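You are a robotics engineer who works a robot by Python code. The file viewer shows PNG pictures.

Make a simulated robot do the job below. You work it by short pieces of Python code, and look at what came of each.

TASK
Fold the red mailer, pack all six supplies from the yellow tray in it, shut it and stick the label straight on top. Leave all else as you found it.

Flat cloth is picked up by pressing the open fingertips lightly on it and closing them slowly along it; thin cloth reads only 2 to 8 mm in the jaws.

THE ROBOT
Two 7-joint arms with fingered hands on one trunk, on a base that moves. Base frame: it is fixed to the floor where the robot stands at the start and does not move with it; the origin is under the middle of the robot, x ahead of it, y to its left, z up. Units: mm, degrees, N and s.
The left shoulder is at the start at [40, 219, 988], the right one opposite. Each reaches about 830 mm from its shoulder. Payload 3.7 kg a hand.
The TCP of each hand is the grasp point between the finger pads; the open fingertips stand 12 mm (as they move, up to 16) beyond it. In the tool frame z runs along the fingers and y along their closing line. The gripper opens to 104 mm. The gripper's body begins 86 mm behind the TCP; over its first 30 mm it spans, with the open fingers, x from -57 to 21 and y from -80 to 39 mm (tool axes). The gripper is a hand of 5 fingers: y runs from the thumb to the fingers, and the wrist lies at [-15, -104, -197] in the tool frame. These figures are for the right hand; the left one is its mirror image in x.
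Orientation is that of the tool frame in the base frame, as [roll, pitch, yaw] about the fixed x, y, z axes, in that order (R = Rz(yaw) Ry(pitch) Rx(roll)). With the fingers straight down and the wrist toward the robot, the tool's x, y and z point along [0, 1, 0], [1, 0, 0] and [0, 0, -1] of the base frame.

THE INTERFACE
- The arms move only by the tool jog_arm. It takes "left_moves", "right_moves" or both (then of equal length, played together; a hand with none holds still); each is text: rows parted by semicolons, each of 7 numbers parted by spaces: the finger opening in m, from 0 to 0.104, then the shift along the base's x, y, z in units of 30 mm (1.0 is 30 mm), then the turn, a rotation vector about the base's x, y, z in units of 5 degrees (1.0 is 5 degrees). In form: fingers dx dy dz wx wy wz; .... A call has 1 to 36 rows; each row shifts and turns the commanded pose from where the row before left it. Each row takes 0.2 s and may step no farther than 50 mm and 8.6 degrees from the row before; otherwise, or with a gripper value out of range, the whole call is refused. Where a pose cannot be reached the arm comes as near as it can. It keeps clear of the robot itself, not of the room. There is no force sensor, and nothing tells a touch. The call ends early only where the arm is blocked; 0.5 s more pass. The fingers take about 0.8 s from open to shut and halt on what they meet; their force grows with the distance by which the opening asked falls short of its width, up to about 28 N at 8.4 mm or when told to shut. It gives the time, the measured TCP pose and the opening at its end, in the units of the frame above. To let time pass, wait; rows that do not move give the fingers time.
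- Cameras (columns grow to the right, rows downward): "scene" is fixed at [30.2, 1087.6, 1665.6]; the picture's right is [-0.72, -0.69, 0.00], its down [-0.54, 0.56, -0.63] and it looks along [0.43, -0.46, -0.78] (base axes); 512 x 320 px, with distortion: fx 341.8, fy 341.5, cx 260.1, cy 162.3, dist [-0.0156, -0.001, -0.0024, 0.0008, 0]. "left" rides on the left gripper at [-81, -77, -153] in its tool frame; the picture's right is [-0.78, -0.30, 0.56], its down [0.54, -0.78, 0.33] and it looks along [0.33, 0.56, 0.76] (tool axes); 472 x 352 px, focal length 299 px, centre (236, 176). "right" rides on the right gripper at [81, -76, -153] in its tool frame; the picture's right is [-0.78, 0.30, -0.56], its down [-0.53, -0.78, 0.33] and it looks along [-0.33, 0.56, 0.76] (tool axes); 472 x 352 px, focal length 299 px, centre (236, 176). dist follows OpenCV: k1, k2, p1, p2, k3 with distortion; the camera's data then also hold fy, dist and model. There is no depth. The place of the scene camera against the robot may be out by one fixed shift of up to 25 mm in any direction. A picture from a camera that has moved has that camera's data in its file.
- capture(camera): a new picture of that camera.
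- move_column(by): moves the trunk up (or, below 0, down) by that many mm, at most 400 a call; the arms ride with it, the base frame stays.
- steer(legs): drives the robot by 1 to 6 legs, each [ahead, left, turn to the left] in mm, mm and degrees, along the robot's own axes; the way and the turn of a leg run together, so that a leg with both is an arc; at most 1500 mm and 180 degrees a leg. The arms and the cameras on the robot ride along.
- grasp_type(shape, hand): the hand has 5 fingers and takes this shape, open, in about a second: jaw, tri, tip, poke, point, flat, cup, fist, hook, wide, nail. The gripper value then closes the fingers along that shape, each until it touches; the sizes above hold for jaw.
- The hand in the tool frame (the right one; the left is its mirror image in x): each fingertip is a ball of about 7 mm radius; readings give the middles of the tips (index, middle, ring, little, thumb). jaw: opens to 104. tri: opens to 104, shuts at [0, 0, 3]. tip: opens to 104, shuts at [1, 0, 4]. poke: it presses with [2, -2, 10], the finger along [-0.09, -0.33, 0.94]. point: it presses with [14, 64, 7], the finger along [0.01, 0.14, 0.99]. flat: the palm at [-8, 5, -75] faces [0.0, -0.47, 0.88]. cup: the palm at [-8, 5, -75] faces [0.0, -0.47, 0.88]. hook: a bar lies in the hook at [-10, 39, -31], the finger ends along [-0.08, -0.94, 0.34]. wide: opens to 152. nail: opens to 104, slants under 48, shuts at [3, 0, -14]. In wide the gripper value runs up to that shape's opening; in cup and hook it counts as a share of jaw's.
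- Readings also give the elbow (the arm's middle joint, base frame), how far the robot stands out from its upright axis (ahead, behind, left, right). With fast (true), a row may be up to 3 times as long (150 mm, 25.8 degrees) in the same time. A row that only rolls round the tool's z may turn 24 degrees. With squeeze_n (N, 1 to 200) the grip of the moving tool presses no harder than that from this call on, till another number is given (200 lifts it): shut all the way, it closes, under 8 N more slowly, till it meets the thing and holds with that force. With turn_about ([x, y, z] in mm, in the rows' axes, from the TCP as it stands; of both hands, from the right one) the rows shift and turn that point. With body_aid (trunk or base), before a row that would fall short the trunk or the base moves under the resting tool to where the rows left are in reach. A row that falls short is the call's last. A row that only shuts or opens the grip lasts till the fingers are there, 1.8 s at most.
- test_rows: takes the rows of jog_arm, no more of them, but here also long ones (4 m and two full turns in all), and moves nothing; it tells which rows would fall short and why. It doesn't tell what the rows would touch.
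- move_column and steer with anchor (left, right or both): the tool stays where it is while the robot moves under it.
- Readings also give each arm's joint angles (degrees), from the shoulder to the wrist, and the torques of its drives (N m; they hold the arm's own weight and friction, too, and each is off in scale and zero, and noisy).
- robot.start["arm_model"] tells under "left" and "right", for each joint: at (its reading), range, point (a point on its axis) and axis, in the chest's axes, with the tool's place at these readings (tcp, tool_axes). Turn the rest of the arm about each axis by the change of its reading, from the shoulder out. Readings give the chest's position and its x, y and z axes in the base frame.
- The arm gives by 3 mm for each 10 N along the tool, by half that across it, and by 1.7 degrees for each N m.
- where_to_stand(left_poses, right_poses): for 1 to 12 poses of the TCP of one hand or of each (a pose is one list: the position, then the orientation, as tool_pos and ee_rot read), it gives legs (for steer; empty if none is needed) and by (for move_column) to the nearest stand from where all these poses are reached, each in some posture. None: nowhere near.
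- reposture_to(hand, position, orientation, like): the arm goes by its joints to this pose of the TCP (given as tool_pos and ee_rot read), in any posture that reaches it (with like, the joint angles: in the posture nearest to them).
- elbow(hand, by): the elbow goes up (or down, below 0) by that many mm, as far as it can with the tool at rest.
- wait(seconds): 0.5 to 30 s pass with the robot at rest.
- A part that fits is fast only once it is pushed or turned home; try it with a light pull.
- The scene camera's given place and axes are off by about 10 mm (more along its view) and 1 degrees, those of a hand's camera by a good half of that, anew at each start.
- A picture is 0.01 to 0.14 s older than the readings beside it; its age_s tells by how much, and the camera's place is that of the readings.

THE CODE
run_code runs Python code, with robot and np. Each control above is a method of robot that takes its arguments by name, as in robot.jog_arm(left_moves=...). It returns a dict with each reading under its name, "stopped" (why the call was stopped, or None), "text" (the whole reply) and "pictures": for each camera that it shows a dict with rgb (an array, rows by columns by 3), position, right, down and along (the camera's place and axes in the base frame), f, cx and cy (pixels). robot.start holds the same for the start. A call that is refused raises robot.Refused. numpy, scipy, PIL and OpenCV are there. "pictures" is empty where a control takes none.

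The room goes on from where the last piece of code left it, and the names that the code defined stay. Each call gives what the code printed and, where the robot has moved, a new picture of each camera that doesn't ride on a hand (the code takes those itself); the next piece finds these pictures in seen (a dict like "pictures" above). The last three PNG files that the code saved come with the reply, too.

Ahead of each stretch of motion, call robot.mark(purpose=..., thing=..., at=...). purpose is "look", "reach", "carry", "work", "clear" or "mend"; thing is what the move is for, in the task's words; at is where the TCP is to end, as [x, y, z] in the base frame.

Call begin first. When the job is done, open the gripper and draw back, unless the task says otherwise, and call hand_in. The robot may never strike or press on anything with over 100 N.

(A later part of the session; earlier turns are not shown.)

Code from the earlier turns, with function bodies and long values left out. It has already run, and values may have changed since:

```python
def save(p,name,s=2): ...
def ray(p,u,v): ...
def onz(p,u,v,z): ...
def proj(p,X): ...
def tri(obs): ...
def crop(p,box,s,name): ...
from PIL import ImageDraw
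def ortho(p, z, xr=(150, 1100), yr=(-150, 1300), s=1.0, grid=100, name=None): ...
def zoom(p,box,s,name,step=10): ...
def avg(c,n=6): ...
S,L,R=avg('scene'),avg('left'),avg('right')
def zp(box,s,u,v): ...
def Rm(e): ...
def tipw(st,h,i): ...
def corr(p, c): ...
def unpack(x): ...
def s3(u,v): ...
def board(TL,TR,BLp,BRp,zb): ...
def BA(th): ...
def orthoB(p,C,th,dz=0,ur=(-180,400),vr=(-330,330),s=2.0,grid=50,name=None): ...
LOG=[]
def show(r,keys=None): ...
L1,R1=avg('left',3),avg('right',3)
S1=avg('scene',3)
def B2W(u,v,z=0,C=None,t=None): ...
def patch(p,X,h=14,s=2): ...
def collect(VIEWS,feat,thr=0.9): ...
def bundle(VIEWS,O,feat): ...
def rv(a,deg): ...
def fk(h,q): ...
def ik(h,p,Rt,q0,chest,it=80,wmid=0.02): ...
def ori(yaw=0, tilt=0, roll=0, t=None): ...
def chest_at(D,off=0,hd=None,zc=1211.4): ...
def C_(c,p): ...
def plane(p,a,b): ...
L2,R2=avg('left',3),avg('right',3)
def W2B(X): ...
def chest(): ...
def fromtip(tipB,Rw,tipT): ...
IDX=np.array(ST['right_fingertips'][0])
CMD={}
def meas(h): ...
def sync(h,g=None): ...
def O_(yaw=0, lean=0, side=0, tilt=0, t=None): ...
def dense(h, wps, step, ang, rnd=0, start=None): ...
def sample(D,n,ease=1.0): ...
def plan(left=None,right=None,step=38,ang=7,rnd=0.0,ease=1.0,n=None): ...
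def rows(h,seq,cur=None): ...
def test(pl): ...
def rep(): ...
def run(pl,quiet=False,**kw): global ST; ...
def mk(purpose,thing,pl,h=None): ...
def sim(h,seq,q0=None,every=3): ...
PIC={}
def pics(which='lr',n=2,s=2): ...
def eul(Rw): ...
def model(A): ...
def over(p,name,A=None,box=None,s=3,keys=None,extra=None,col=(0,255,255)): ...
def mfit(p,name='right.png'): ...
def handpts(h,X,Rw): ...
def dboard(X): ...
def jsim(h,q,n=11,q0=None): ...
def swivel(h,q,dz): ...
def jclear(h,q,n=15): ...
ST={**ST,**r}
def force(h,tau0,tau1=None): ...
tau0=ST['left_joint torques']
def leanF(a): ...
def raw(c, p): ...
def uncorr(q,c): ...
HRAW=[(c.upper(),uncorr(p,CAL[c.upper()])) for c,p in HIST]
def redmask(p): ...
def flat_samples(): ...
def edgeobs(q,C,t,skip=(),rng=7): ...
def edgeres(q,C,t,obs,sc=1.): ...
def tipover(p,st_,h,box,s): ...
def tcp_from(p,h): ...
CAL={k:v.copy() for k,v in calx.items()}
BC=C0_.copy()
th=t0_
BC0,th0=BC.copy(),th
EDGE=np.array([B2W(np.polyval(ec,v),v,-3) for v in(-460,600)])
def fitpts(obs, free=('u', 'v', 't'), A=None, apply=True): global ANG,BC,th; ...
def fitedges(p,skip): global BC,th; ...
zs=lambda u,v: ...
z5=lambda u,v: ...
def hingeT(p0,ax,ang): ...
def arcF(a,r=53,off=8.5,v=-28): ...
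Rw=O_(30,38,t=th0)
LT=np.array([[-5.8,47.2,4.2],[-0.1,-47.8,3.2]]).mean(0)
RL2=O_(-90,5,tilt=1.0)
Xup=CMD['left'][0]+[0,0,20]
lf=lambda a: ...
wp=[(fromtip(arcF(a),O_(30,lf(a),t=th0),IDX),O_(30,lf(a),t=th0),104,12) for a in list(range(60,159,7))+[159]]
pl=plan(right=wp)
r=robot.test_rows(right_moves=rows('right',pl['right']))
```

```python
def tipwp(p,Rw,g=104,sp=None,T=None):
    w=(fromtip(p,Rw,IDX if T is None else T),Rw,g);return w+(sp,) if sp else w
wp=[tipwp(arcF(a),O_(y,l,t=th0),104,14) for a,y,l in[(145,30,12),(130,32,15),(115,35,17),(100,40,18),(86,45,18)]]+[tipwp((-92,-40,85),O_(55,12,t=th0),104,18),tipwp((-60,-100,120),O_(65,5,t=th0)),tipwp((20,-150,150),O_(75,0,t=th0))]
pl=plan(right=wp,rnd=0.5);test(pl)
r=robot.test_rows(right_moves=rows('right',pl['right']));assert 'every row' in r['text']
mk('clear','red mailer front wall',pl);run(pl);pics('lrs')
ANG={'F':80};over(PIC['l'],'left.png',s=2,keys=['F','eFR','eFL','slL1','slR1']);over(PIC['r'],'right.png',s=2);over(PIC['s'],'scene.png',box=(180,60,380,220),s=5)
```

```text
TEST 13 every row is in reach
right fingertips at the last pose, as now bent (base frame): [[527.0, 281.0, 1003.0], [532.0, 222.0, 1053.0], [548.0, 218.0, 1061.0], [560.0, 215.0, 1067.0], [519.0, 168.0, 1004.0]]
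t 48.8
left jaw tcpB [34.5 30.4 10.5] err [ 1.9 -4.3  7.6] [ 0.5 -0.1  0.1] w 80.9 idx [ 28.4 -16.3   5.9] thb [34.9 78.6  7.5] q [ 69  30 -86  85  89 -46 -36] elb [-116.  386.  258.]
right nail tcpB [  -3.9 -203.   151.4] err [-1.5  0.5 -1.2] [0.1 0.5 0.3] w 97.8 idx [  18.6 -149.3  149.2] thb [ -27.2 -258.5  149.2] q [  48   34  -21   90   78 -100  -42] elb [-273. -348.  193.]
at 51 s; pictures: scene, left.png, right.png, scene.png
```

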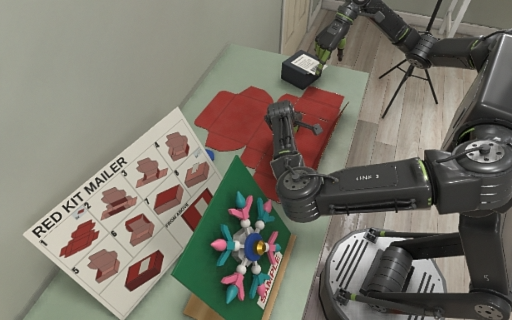

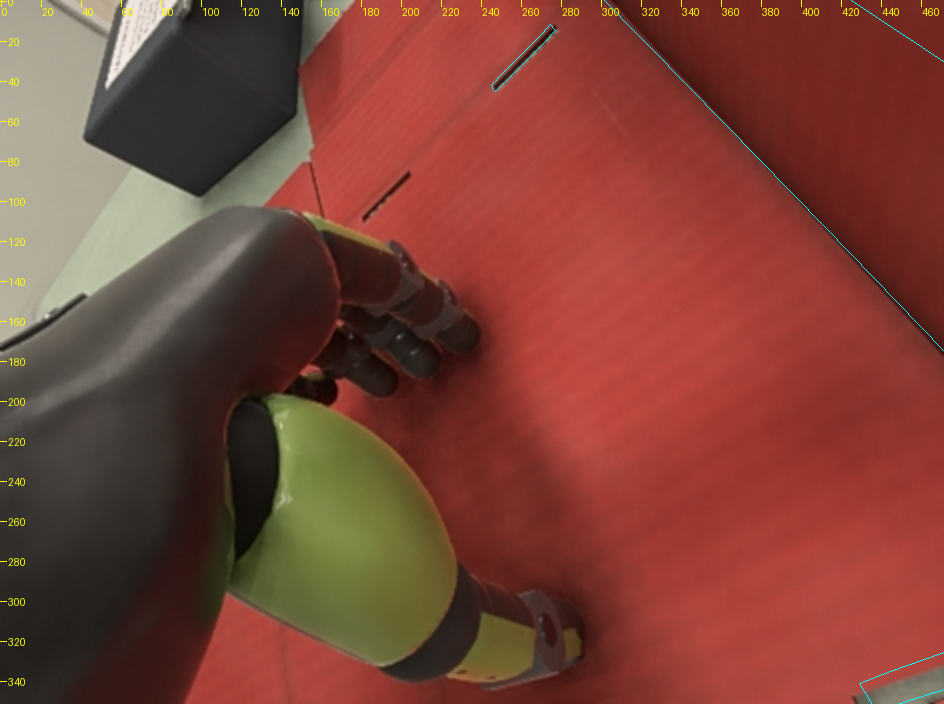

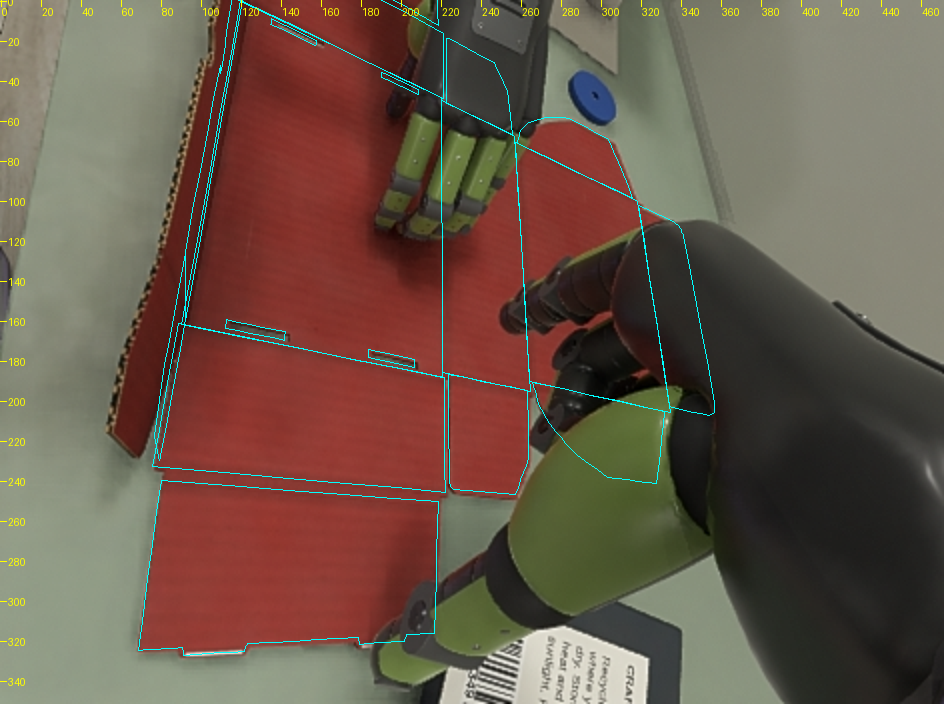

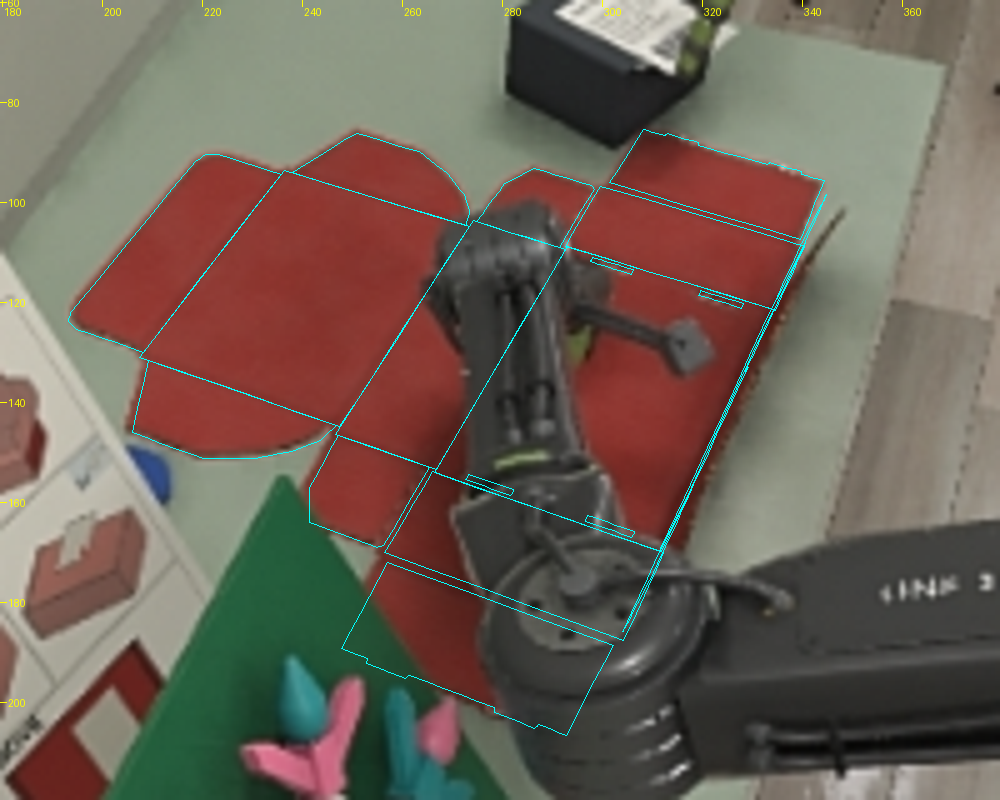

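```python
pics('rs');print(LOG[-1]['text'][:300])
fitedges(PIC['s'],('F','eFL','eFR'))
q=PIC['r']
fitpts([(q,('eFR',3),(55,216)),(q,('F',2),(100.5,35)),(q,('eFR',2),(69,228))],free=('F','eFR'),A={'F':70})
over(PIC['r'],'right.png',s=4,box=(20,0,280,340));over(PIC['s'],'scene.png',box=(280,80,400,200),s=8)
```

```text
clock: 48.8
left_tool_pos: [482.9, 459.1, 864.1]
left_ee_rot: [179.5, -5.1, 18.8]
left_grip_width: 80.9
left_shape: jaw
left_fingertips: [[-6.6, 46.7, 4.5], [10.9, 46.7, 3.8], [27.0, 47.0, 0.2], [42.3, 48.0, -14.0], [0.1, -48.2, 2.6]]
left_joint angles: [68.9, 29.9, -86.3, 84.8, 88.9, -46.4, -35.8]

117 rms 0.24 pose [462.6 421.2 853.6] 18.06
{'F': np.float64(71.3), 'eFR': np.float64(-6.3)} res [-0.2 -3.   0.3 -6.4  0.5 -1.1]
pose [462.6 421.2 853.6] 18.06
at 54 s; pictures: right.png, scene.png
```

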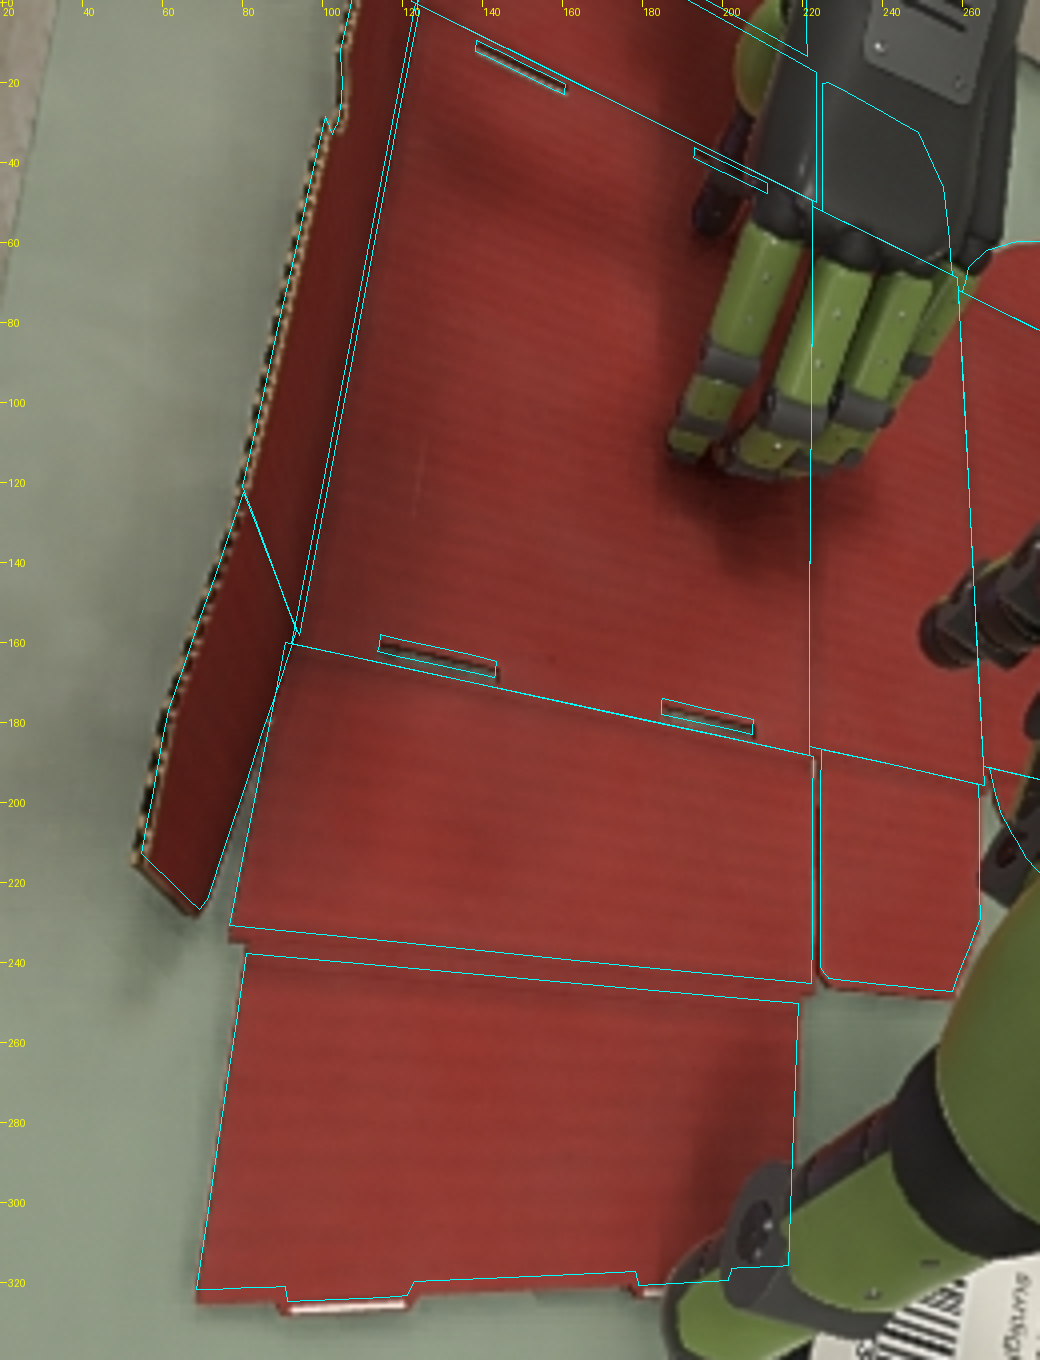

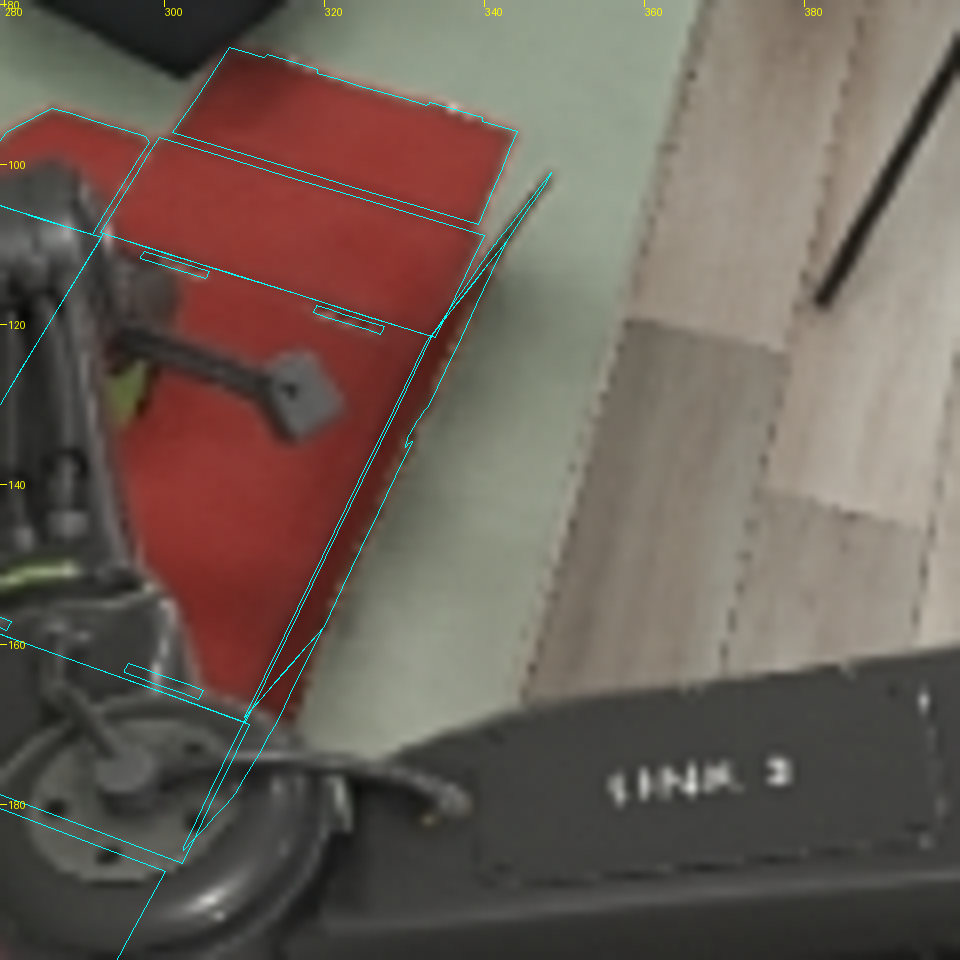

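```python
def mapview(p,z,name,C=None,t=None,A={},xr=(150,900),yr=(0,1000),s=1.3,extra=[]):
    im=ortho(p,z,xr,yr,s);d=ImageDraw.Draw(im)
    if C is not None:
        for k,X in model(A).items():
            X=np.vstack([X,X[:1]])@BA(t).T+C;d.line([((yr[1]-a[1])*s,(xr[1]-a[0])*s) for a in X],fill=(0,255,255))
    for X in extra: d.line([((yr[1]-a[1])*s,(xr[1]-a[0])*s) for a in X],fill=(255,0,255))
    im.save(name)
CT=np.array([395,428,BC[2]]);tT=np.radians(5)
mapview(C_('L',L1),851,'m1.png',CT,tT,{'F':90},extra=[EDGE]);mapview(C_('R',R2),851,'m2.png',CT,tT,{'F':90},extra=[EDGE]);mapview(C_('S',S1),851,'m3.png',CT,tT,{'F':90},extra=[EDGE])
La=C_('R',R);Lb=C_('R',R1);Sc=C_('S',S1);Ld=corr(HRAW[1][1],CAL['L'])
LAB={}
for k,a,b,c,d in[('BL',(797,60),(233,200),(806,180),(526,132)),('BR',(1033,254),(307,246),(909,111),(541,70)),('FR',(874,527),(248,340),(1102,211),(636,46)),('FL',(578,320),(164,290),(1006,287),(615,113))]:
    LAB[k],e=tri([(La,*zp((0,0),5,*a)),(Lb,*zp((0,0),2,*b)),(Sc,*zp((190,40),8,*c)),(Ld,*zp((0,0),2,*d))]);print(k,LAB[k].round(1),e)
```

```text
BL [693.6 208.5 928.3] [0.4, 2.9, 1.0, 3.6]
BR [696.8 131.7 929.6] [2.3, 3.2, 2.6, 2.1]
FR [581.6 128.8 925.8] [0.2, 0.9, 1.1, 1.7]
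FL [578.5 205.8 927.6] [0.6, 2.7, 1.9, 2.9]
at 54 s; pictures: m1.png, m2.png, m3.png
```

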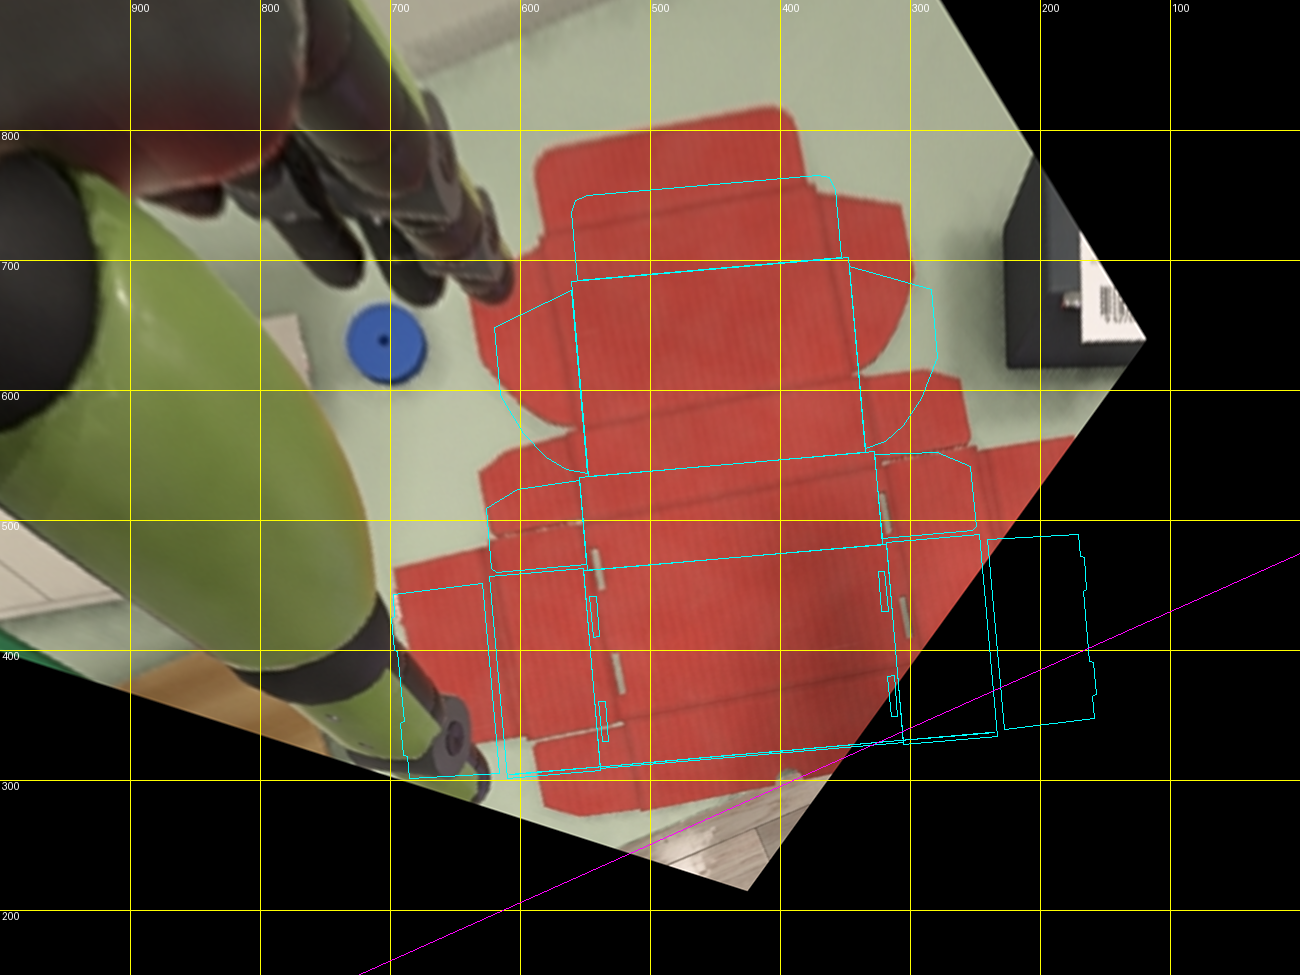

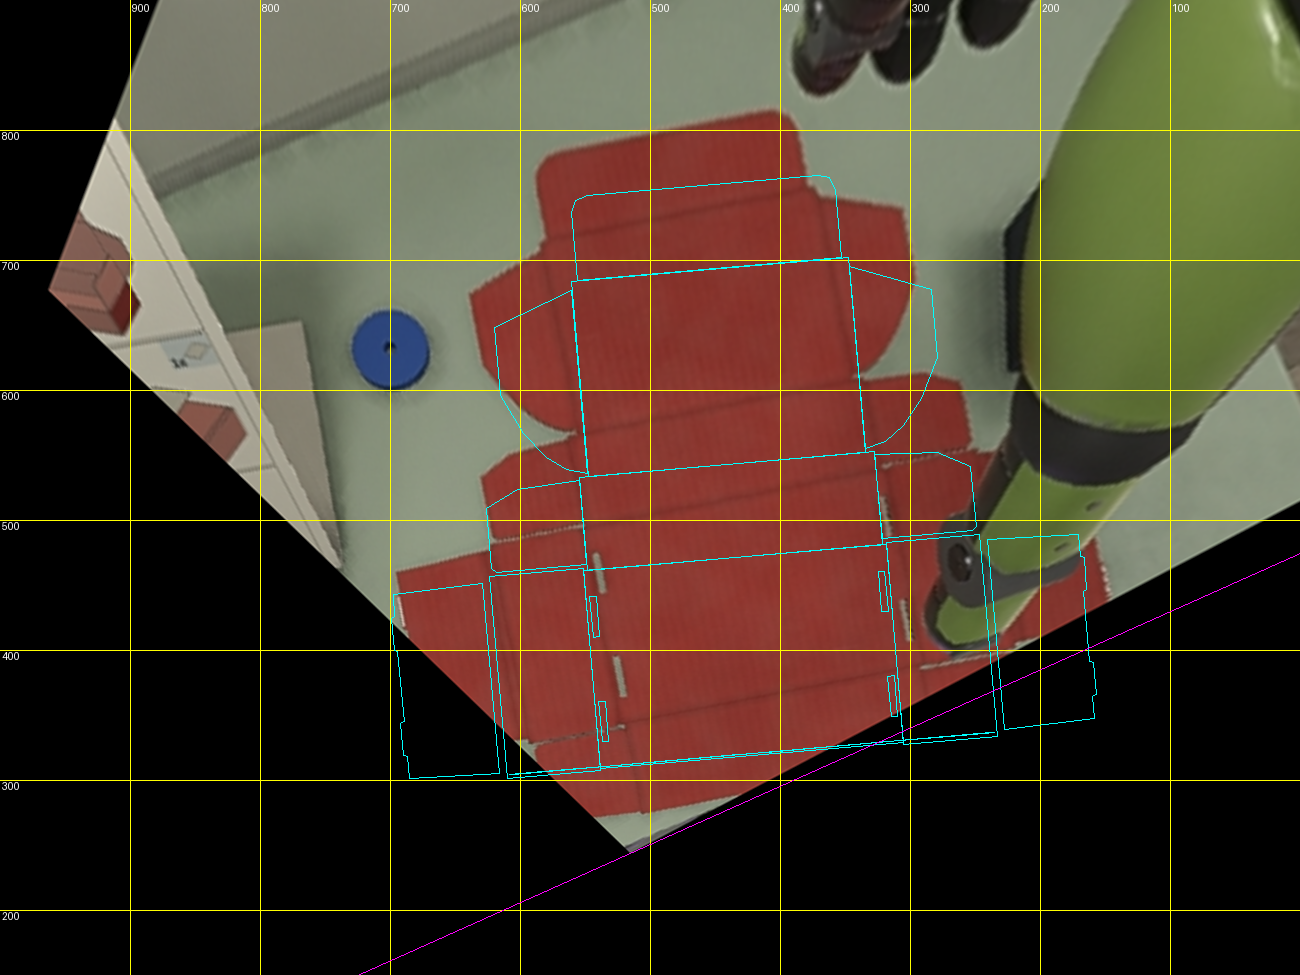

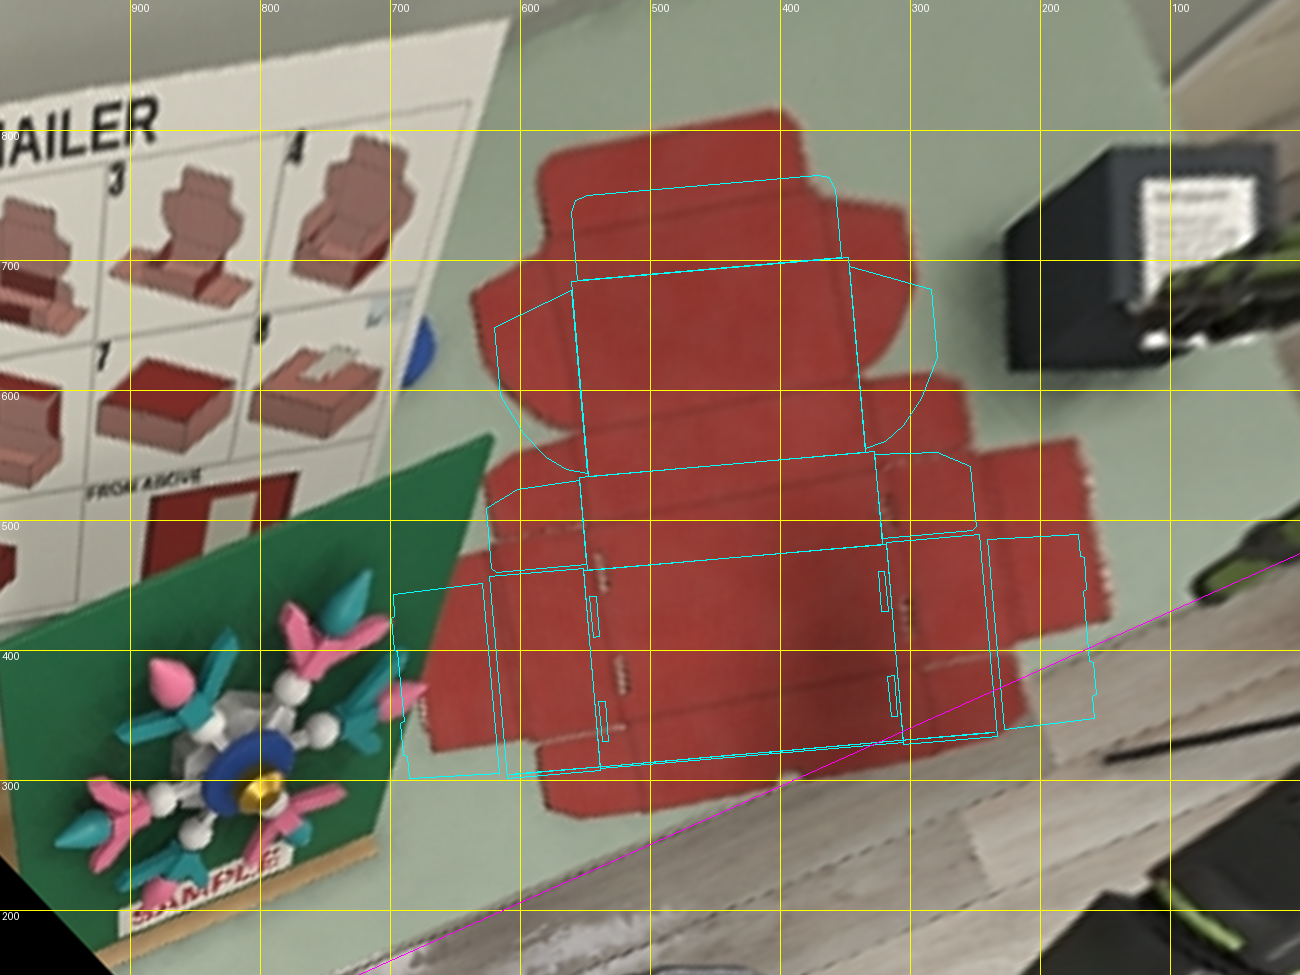

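```python
robot.mark(purpose='reach',thing='red mailer lid',at=[float(x) for x in CMD['right'][0].round()])
r=robot.grasp_type(shape='flat',hand='right');ST={**ST,**r};print(r['right_fingertips'],r['right_grip_width'])
ANG={'F':71,'eFR':-6}
def wallF(r,v,a=71): a=np.radians(a);return B2W(-76.5-r*np.cos(a),v,-1.5+r*np.sin(a))
pl=plan(left=[(CMD['left'][0]+[0,0,30],None,80,20),(B2W(-20,28,92),O_(-55,8),60),(B2W(-104,26,104),O_(-5,14),44),(wallF(75,26),O_(0,15),40,22),(wallF(14.5,26),O_(0,7),24,16)],rnd=0.7)
test(pl);sim('left',pl['left'],every=4)
```

```text
[[11.5, 94.1, -22.5], [-11.8, 98.9, -13.2], [-33.6, 93.8, -18.6], [-55.3, 66.2, -26.7], [47.9, 52.1, -45.0]] 0.3
TEST 20 every row is in reach
left fingertips at the last pose, as now bent (base frame): [[424.0, 429.0, 867.0], [418.0, 445.0, 867.0], [414.0, 460.0, 872.0], [407.0, 474.0, 885.0], [332.0, 405.0, 857.0]]
   0 [ 65  31 -80  86  86 -50 -37] e0 elb [-131.  388.  242.] wr [ 25. 142. 209.]
   4 [ 61  35 -72 107  57 -58   6] e0 elb [-146.  411.  232.] wr [-49. 135. 261.]
   8 [ 59  32 -75 125  29 -79  51] e0 elb [-144.  397.  222.] wr [-146.  109.  277.]
   12 [  67   21  -91  132   17 -108   91] e0 elb [-115.  333.  240.] wr [-231.   66.  271.]
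   16 [  71   15 -104  125   20 -110  114] e0 elb [-106.  301.  251.] wr [-238.   41.  221.]
   19 [  61   19  -97  119   16 -103  104] e0 elb [-128.  323.  208.] wr [-209.   41.  195.]
at 55 s; pictures: scene
```

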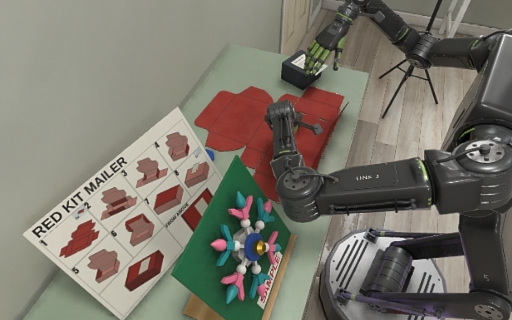

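```python
FT=np.array(ST['right_fingertips'])
def boxT(C,t,roll=0,pv=(0,190,-2)):
    A=BA(t);Q=rv([1,0,0],roll);pv=np.array(pv,float);return (np.array(C)+A@(pv-Q@pv),A@Q)
def held(rel,T): return T[0]+T[1]@rel[0],T[1]@rel[1]
rel=(W2B(wallF(14.5,26)),BA(th).T@O_(0,7))
q1=sim('left',pl['left'],every=50)
seq=[(*held(rel,boxT(BC+(CT-BC)*s_,th+(tT-th)*s_)),0) for s_ in np.linspace(0,1,4)]+[(*held(rel,boxT(CT,tT,-a)),0) for a in(6,12,17)]
sim('left',seq,q1,1)
plA={'left':pl['left']}
mk('reach','red mailer front wall',plA);run(plA);pics('lrs')
over(PIC['l'],'left.png',s=2,keys=['F','eFR','eFL','slL1','slR1']);over(PIC['r'],'right.png',s=2);over(PIC['s'],'scene.png',box=(180,60,380,220),s=5)
```

```text
0 [ 65  31 -80  86  86 -50 -37] e0 elb [-131.  388.  242.] wr [ 25. 142. 209.]
   19 [  61   19  -97  119   16 -103  104] e0 elb [-128.  323.  208.] wr [-209.   41.  195.]
   0 [  59   19  -95  119   14 -104  102] e0 elb [-134.  325.  199.] wr [-209.   41.  195.]
   1 [  55   23  -94  125   10 -103   98] e0 elb [-146.  348.  187.] wr [-226.   66.  195.]
   2 [  50   27  -92  130    5 -101   92] e0 elb [-165.  373.  173.] wr [-242.   90.  195.]
   3 [ 44  31 -89 135   1 -99  85] e0 elb [-191.  398.  158.] wr [-256.  115.  195.]
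   4 [ 40  36 -81 138   2 -94  83] e0 elb [-209.  421.  154.] wr [-252.  136.  210.]
   5 [ 36  40 -75 142   5 -89  84] e0 elb [-225.  443.  157.] wr [-246.  158.  222.]
   6 [ 34  44 -70 144   8 -83  84] e0 elb [-238.  463.  163.] wr [-242.  177.  230.]
t 60.1
left jaw tcpB [-81.2  24.5  11.7] err [ 0.  -1.5 -0.5] [ 0. -0.  0.] w 22.6 idx [-62.2  17.4  10.1] thb [-100.2   24.4    6.7] q [  63   18  -99  118   18 -103  107] elb [-124.  318.  216.]
right flat tcpB [  -2.8 -204.7  151.5] err [ 0.2 -0.1 -1.1] [0.1 0.5 0.2] w 0.3 idx [  21.5 -112.   172.9] thb [ -18.9 -136.2  199.4] q [  48   34  -21   90   78 -100  -42] elb [-273. -352.  196.]
at 60 s; pictures: scene, left.png, right.png, scene.png
```

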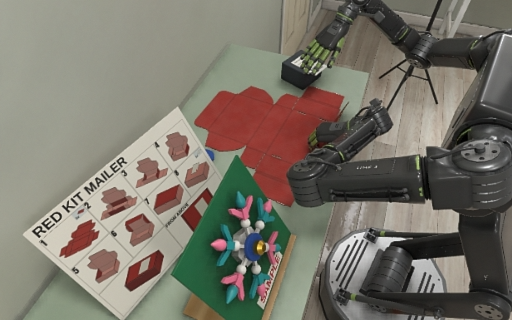

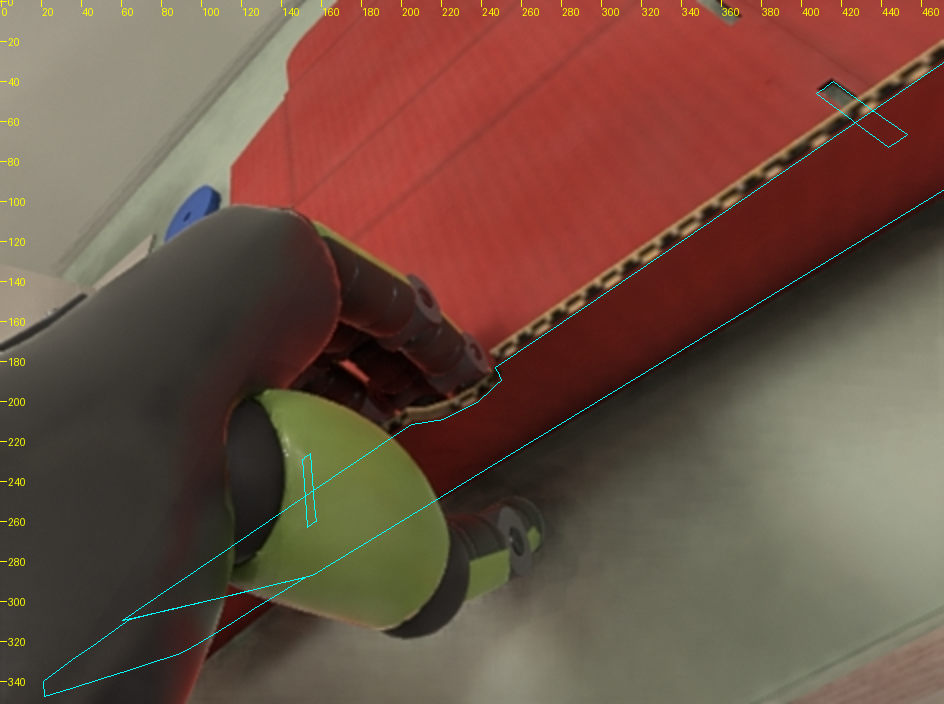

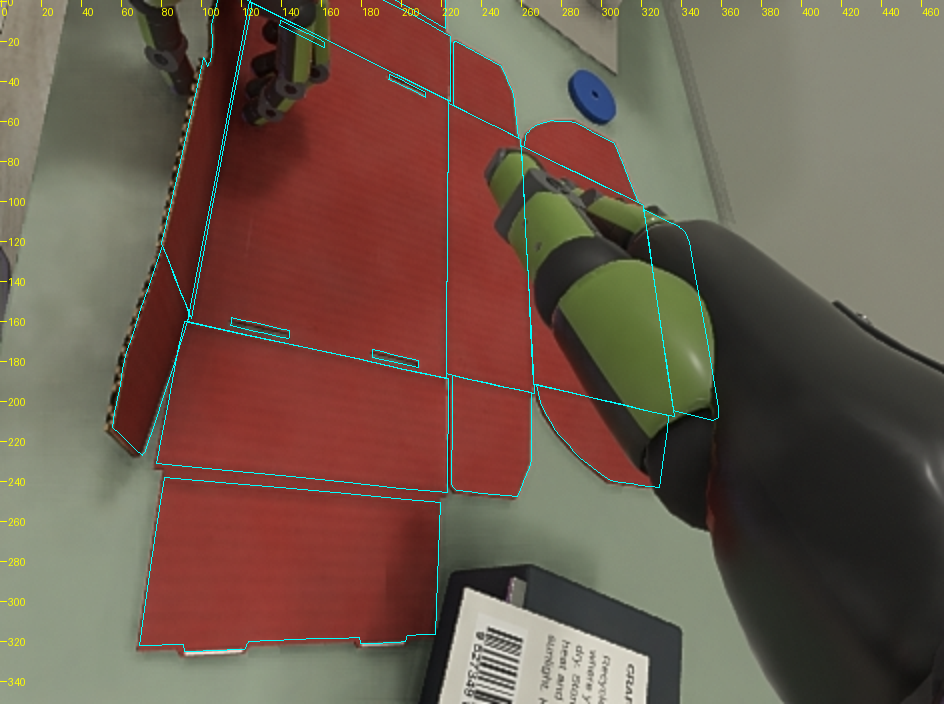

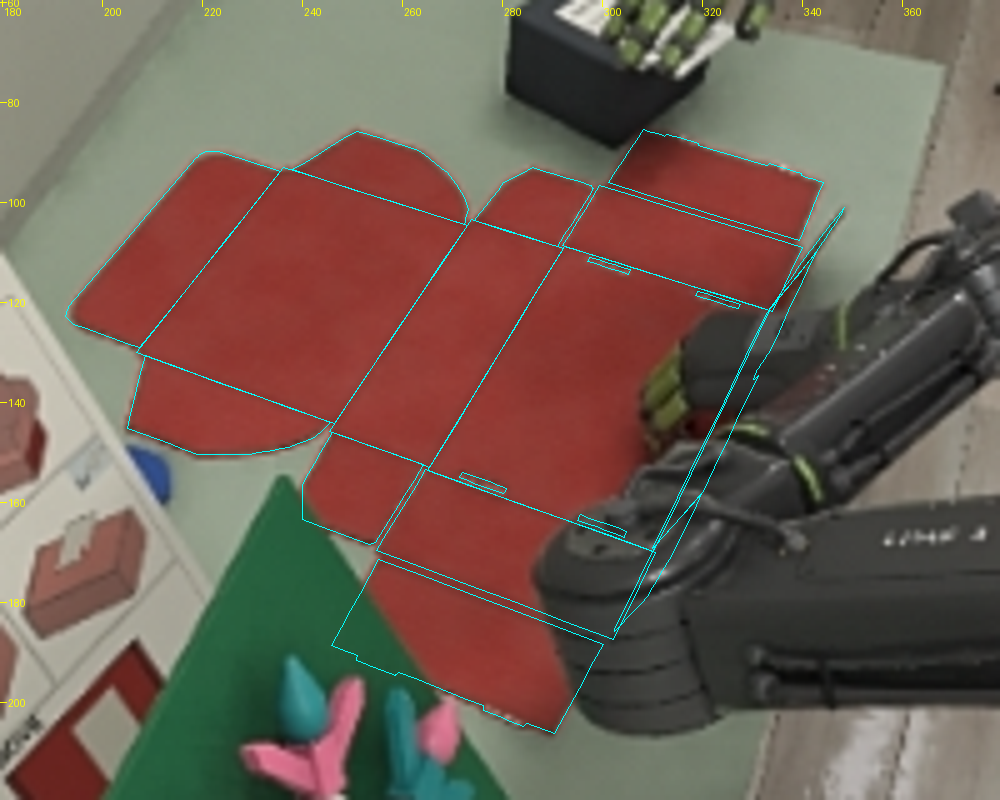

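```python
qL=C_('L',L2);qS=C_('S',S1);ORN=[]
for a,b in[((688,517),(785,742)),((855,320),(812,602)),((632,272),(717,576)),((850,448),(830,697)),((688,628),(786,880)),((850,400),(820,657)),((443,457),(633,735))]:
    X,e=tri([(qL,*zp((0,0),2,*a)),(qS,*s3(*b))]);ORN.append(X);print(X.round(),W2B(X).round(),e,dboard(X).round())
ORN=np.array(ORN)
def dsample(X): return min(dboard(X),np.linalg.norm(np.atleast_2d(X)[:,None]-ORN[None],axis=2).min())
def armclear(h,q):
    c,A=chest();x,Rr,ps,_=fk(h,q);ps=ps@A.T+c
    return round(dsample(np.vstack([np.linspace(ps[1],ps[3],8),np.linspace(ps[3],ps[5],8)])))
print(armclear('left',ST['left_joint angles']))
for q in([59,19,-95,119,14,-104,102],[50,27,-92,130,5,-101,92],[44,31,-89,135,1,-99,85],[40,36,-81,138,2,-94,83],[34,44,-70,144,8,-83,84],[70,30,-100,135,10,-90,110]): print(armclear('left',q))
```

```text
[ 233.  860. 1033.] [-83. 488. 179.] [0.9, 0.9] 56.0
[ 304.  754. 1015.] [-48. 366. 162.] [1.5, 1.5] 28.0
[ 324.  831. 1113.] [ -5. 432. 260.] [1.6, 1.6] 30.0
[259. 780. 953.] [-83. 404. 100.] [1.0, 1.0] 26.0
[189. 903. 935.] [-111.  543.   82.] [0.2, 0.2] 32.0
[278. 771. 981.] [-68. 390. 127.] [0.0, 0.0] 28.0
[ 278.  946. 1110.] [-13. 556. 257.] [0.4, 0.4] 25.0
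105
102
110
122
139
159
122
at 60 s; pictures: none, as the robot has not moved
```

```python
def grip(h,g,n=1,**kw):
    c=CMD[h];return run({h:[(c[0],c[1],g)]*n},**kw)
robot.mark(purpose='reach',thing='red mailer front wall',at=[float(x) for x in CMD['left'][0].round()])
grip('left',0,squeeze_n=22);print(ST['left_fingertips'])
rel=(W2B(CMD['left'][0]),BA(th).T@CMD['left'][1])
MID=FT[1]
def TB(u,v,z): return CT+BA(tT)@np.array([u,v,z],float)
RR=O_(86,0,tilt=5,t=tT)
Cs,ts=BC.copy(),th
wl=[(*held(rel,boxT(Cs+(CT-Cs)*s_+[0,0,1.0*(0<s_<1)],ts+(tT-ts)*s_)),0,9) for s_ in np.linspace(0.1,1,10)]
pl=plan(left=wl,right=[(TB(200,-195,125)-RR@MID,RR,104)],ang=3)
test(pl);sim('right',pl['right'],every=4)
```

```text
t 61.4
left jaw tcpB [-81.3  24.4  11.9] err [-0.1 -1.6 -0.3] [ 0.1 -0.1 -0.1] w 0.0 idx [-77.   17.1   8.6] thb [-89.9  22.7   8.2] q [  63   18  -99  118   18 -103  107] elb [-123.  320.  219.]
right flat tcpB [  -2.7 -204.6  151.4] err [ 0.3  0.  -1.2] [0.1 0.5 0.2] w 0.3 idx [  22.6 -113.2  173.3] thb [ -18.9 -136.1  199.3] q [  48   34  -21   91   78 -100  -42] elb [-273. -352.  196.]
[[-7.3, 3.9, 3.8], [10.8, 4.7, 3.1], [28.5, 4.2, 0.7], [42.4, 2.4, -11.5], [-1.7, -9.0, 2.7]]
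TEST 9 every row is in reach
left fingertips at the last pose, as now bent (base frame): [[316.0, 434.0, 862.0], [315.0, 456.0, 863.0], [312.0, 474.0, 866.0], [308.0, 489.0, 878.0], [303.0, 443.0, 862.0]]
right fingertips at the last pose, as now bent (base frame): [[588.0, 246.0, 986.0], [610.0, 259.0, 984.0], [632.0, 250.0, 988.0], [655.0, 228.0, 998.0], [560.0, 207.0, 1008.0]]
   0 [ 55  43 -36  90  89 -88 -42] e0 elb [-283. -392.  231.] wr [ -25. -314.  346.]
   4 [ 64  48 -53  75 102 -80 -59] e0 elb [-284. -409.  267.] wr [   3. -369.  317.]
   8 [ 66  44 -53  57 105 -84 -74] e0 elb [-264. -394.  267.] wr [  28. -418.  291.]
at 62 s; pictures: scene
```

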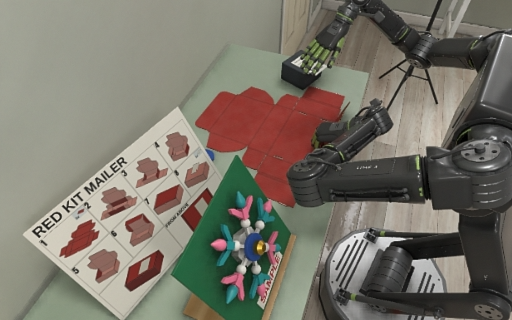

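```python
pics('s');fitedges(PIC['s'],('F','eFL','eFR'))
rel=(W2B(CMD['left'][0]),BA(th).T@CMD['left'][1]);print(rel[0])
Cs,ts=BC.copy(),th
wl=[(*held(rel,boxT(Cs+(CT-Cs)*s_+[0,0,1.0*(0<s_<1)],ts+(tT-ts)*s_)),0,7) for s_ in np.linspace(0.1,1,10)]
pl=plan(left=wl,right=[(TB(200,-195,125)-RR@MID,RR,104)],ang=2)
mk('carry','red mailer',pl,'left');run(pl);pics('lrs')
BC,th=CT.copy(),tT;fitedges(PIC['s'],('F','eFL','eFR'));rep();print(ST['left_fingertips'],armclear('left',ST['left_joint angles']))
over(PIC['l'],'left.png',s=2);over(PIC['r'],'right.png',s=2);over(PIC['s'],'scene.png',box=(180,60,380,220),s=5)
```

```text
125 rms 0.28 pose [458.7 419.1 853.6] 18.68
[-76.57233885  27.59814925  12.21001935]
t 64.9
left jaw tcpB [-125.2   72.    12.1] err [ 0.1 -1.8 -0.1] [ 0.  -0.2  0.1] w 0.0 idx [-121.4   64.3    8.3] thb [-131.9   73.3    9.7] q [  64   29 -107  134   10  -97  103] elb [-126.  386.  229.]
right flat tcpB [  50.  -296.5  102.2] err [ 0.1  0.6 -1. ] [ 0.1  0.4 -0. ] w 0.3 idx [  68.1 -205.8  132.3] thb [  27.6 -233.6  155. ] q [ 56  33 -21  56  80 -98 -74] elb [-253. -346.  222.]
117 rms 0.27 pose [397.5 438.6 853.6] 12.44
left jaw tcpB [-76.8  25.7  12.1] err [ 0.3 -1.7 -0.1] [ 0.1 -0.2  0.1] w 0.0 idx [-72.1  18.5   8.3] thb [-83.5  26.3   9.7] q [  64   29 -107  134   10  -97  103] elb [-111.  338.  229.]
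right flat tcpB [ 137.4 -321.5  102.2] err [-0.   0.6 -1. ] [ 0.1  0.4 -0. ] w 0.3 idx [ 145.6 -229.4  132.3] thb [ 108.4 -261.4  155. ] q [ 56  33 -21  56  80 -98 -74] elb [-158. -404.  222.]
[[-6.5, 5.1, 4.5], [11.1, 4.4, 4.3], [26.9, 2.1, 0.0], [42.4, 2.4, -11.5], [-0.4, -7.0, 1.6]] 110
at 65 s; pictures: scene, left.png, right.png, scene.png
```

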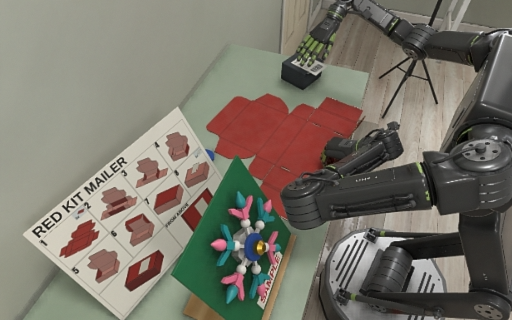

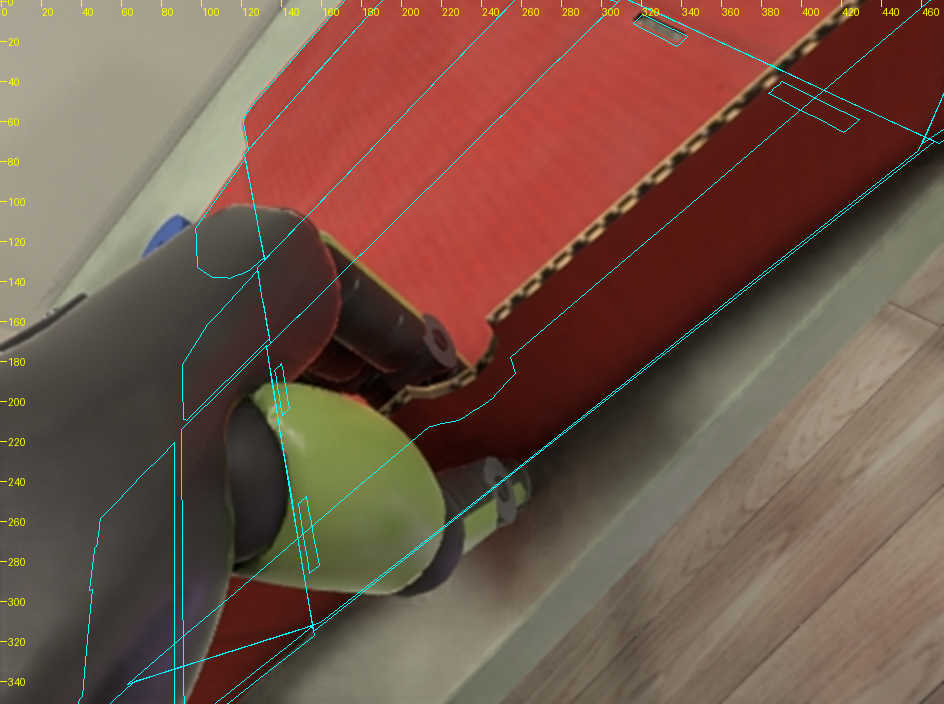

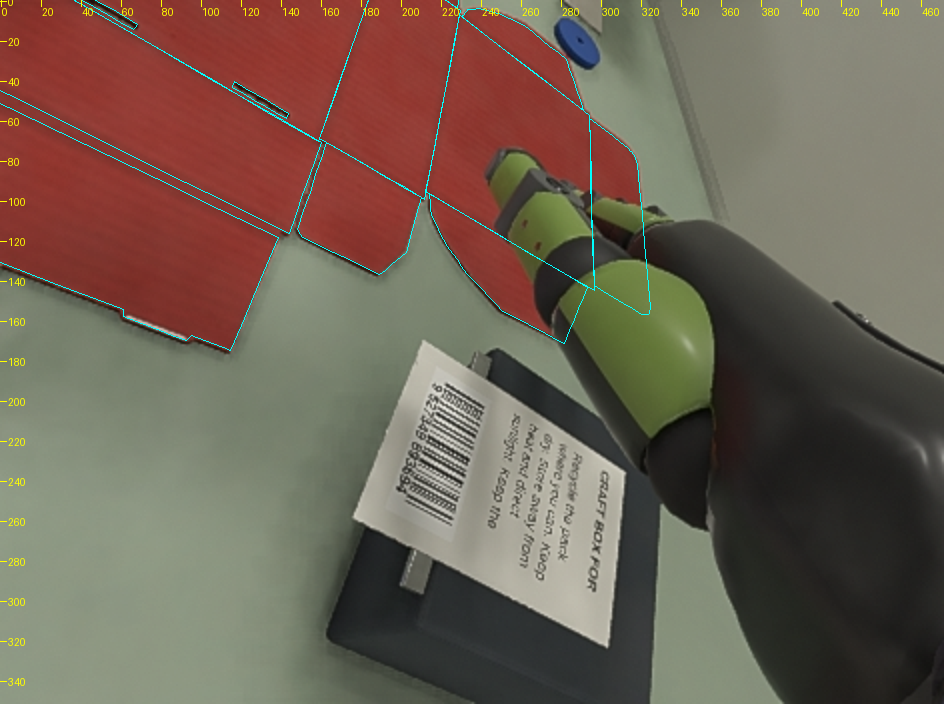

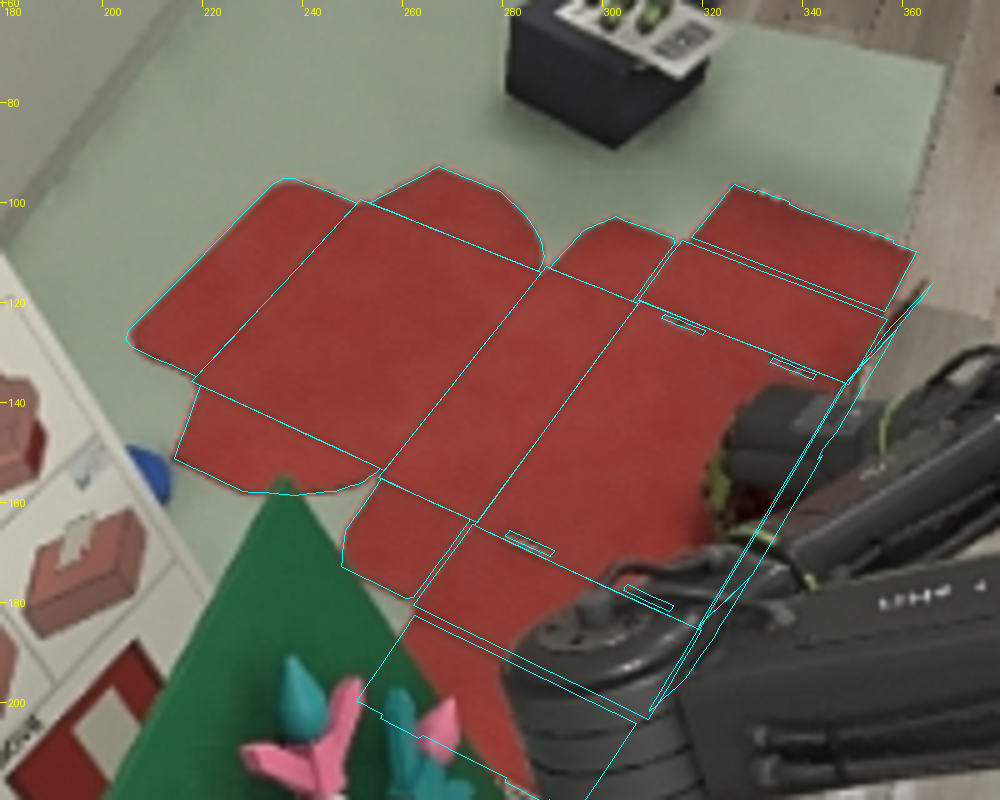

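```python
rel=(W2B(CMD['left'][0]),BA(th).T@CMD['left'][1])
IDF=FT[0]
RR=O_(82,0,tilt=5)
def roll_wp(angs,sp=8): return [(*held(rel,boxT(BC,th,-a)),0,sp) for a in angs]
plR=plan(left=roll_wp([4,8,12,16]),right=[(B2W(182,-215,100)-RR@IDF,RR,104)],ang=3);test(plR)
q1=sim('right',plR['right'],every=10)
sim('right',[(B2W(*p)-RR@IDF,RR,104) for p in[(182,-170,66),(182,-130,52),(182,-90,42)]],q1,1)
for i,n in enumerate(['idx','mid','ring','lit','thb']): print(n,W2B(B2W(182,-90,42)-RR@IDF+RR@FT[i]).round())
print('cam',W2B(B2W(182,-215,100)-RR@IDF+RR@np.array([81,-76,-153])).round(),W2B(B2W(182,-90,42)-RR@IDF+RR@np.array([81,-76,-153])).round(),{k:W2B(v).round() for k,v in LAB.items()})
```

```text
TEST 7 every row is in reach
left fingertips at the last pose, as now bent (base frame): [[320.0, 452.0, 908.0], [318.0, 468.0, 904.0], [314.0, 484.0, 903.0], [311.0, 503.0, 910.0], [308.0, 456.0, 906.0]]
right fingertips at the last pose, as now bent (base frame): [[622.0, 269.0, 953.0], [643.0, 283.0, 951.0], [666.0, 275.0, 955.0], [690.0, 255.0, 965.0], [596.0, 228.0, 975.0]]
   0 [ 59  37 -33  55  89 -92 -74] e0 elb [-156. -424.  239.] wr [ 132. -443.  288.]
   6 [ 71  28 -49  28  97 -88 -91] e0 elb [-109. -376.  277.] wr [ 179. -430.  257.]
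   0 [ 66  25 -49  34  95 -83 -87] e0 elb [-113. -365.  251.] wr [ 179. -385.  223.]
   1 [ 63  23 -49  38  94 -79 -82] e0 elb [-114. -353.  237.] wr [ 179. -345.  209.]
   2 [ 62  20 -50  40  92 -76 -79] e0 elb [-112. -338.  227.] wr [ 179. -305.  199.]
idx [182. -90.  42.]
mid [206. -88.  33.]
ring [227. -96.  38.]
lit [ 244. -127.   44.]
thb [ 140. -128.   61.]
cam [  88. -384.  215.] [  88. -259.  157.] {'BL': array([ 240., -288.,   75.]), 'BR': array([ 226., -364.,   76.]), 'FR': array([ 113., -342.,   72.]), 'FL': array([ 127., -266.,   74.])}
at 65 s; pictures: scene
```

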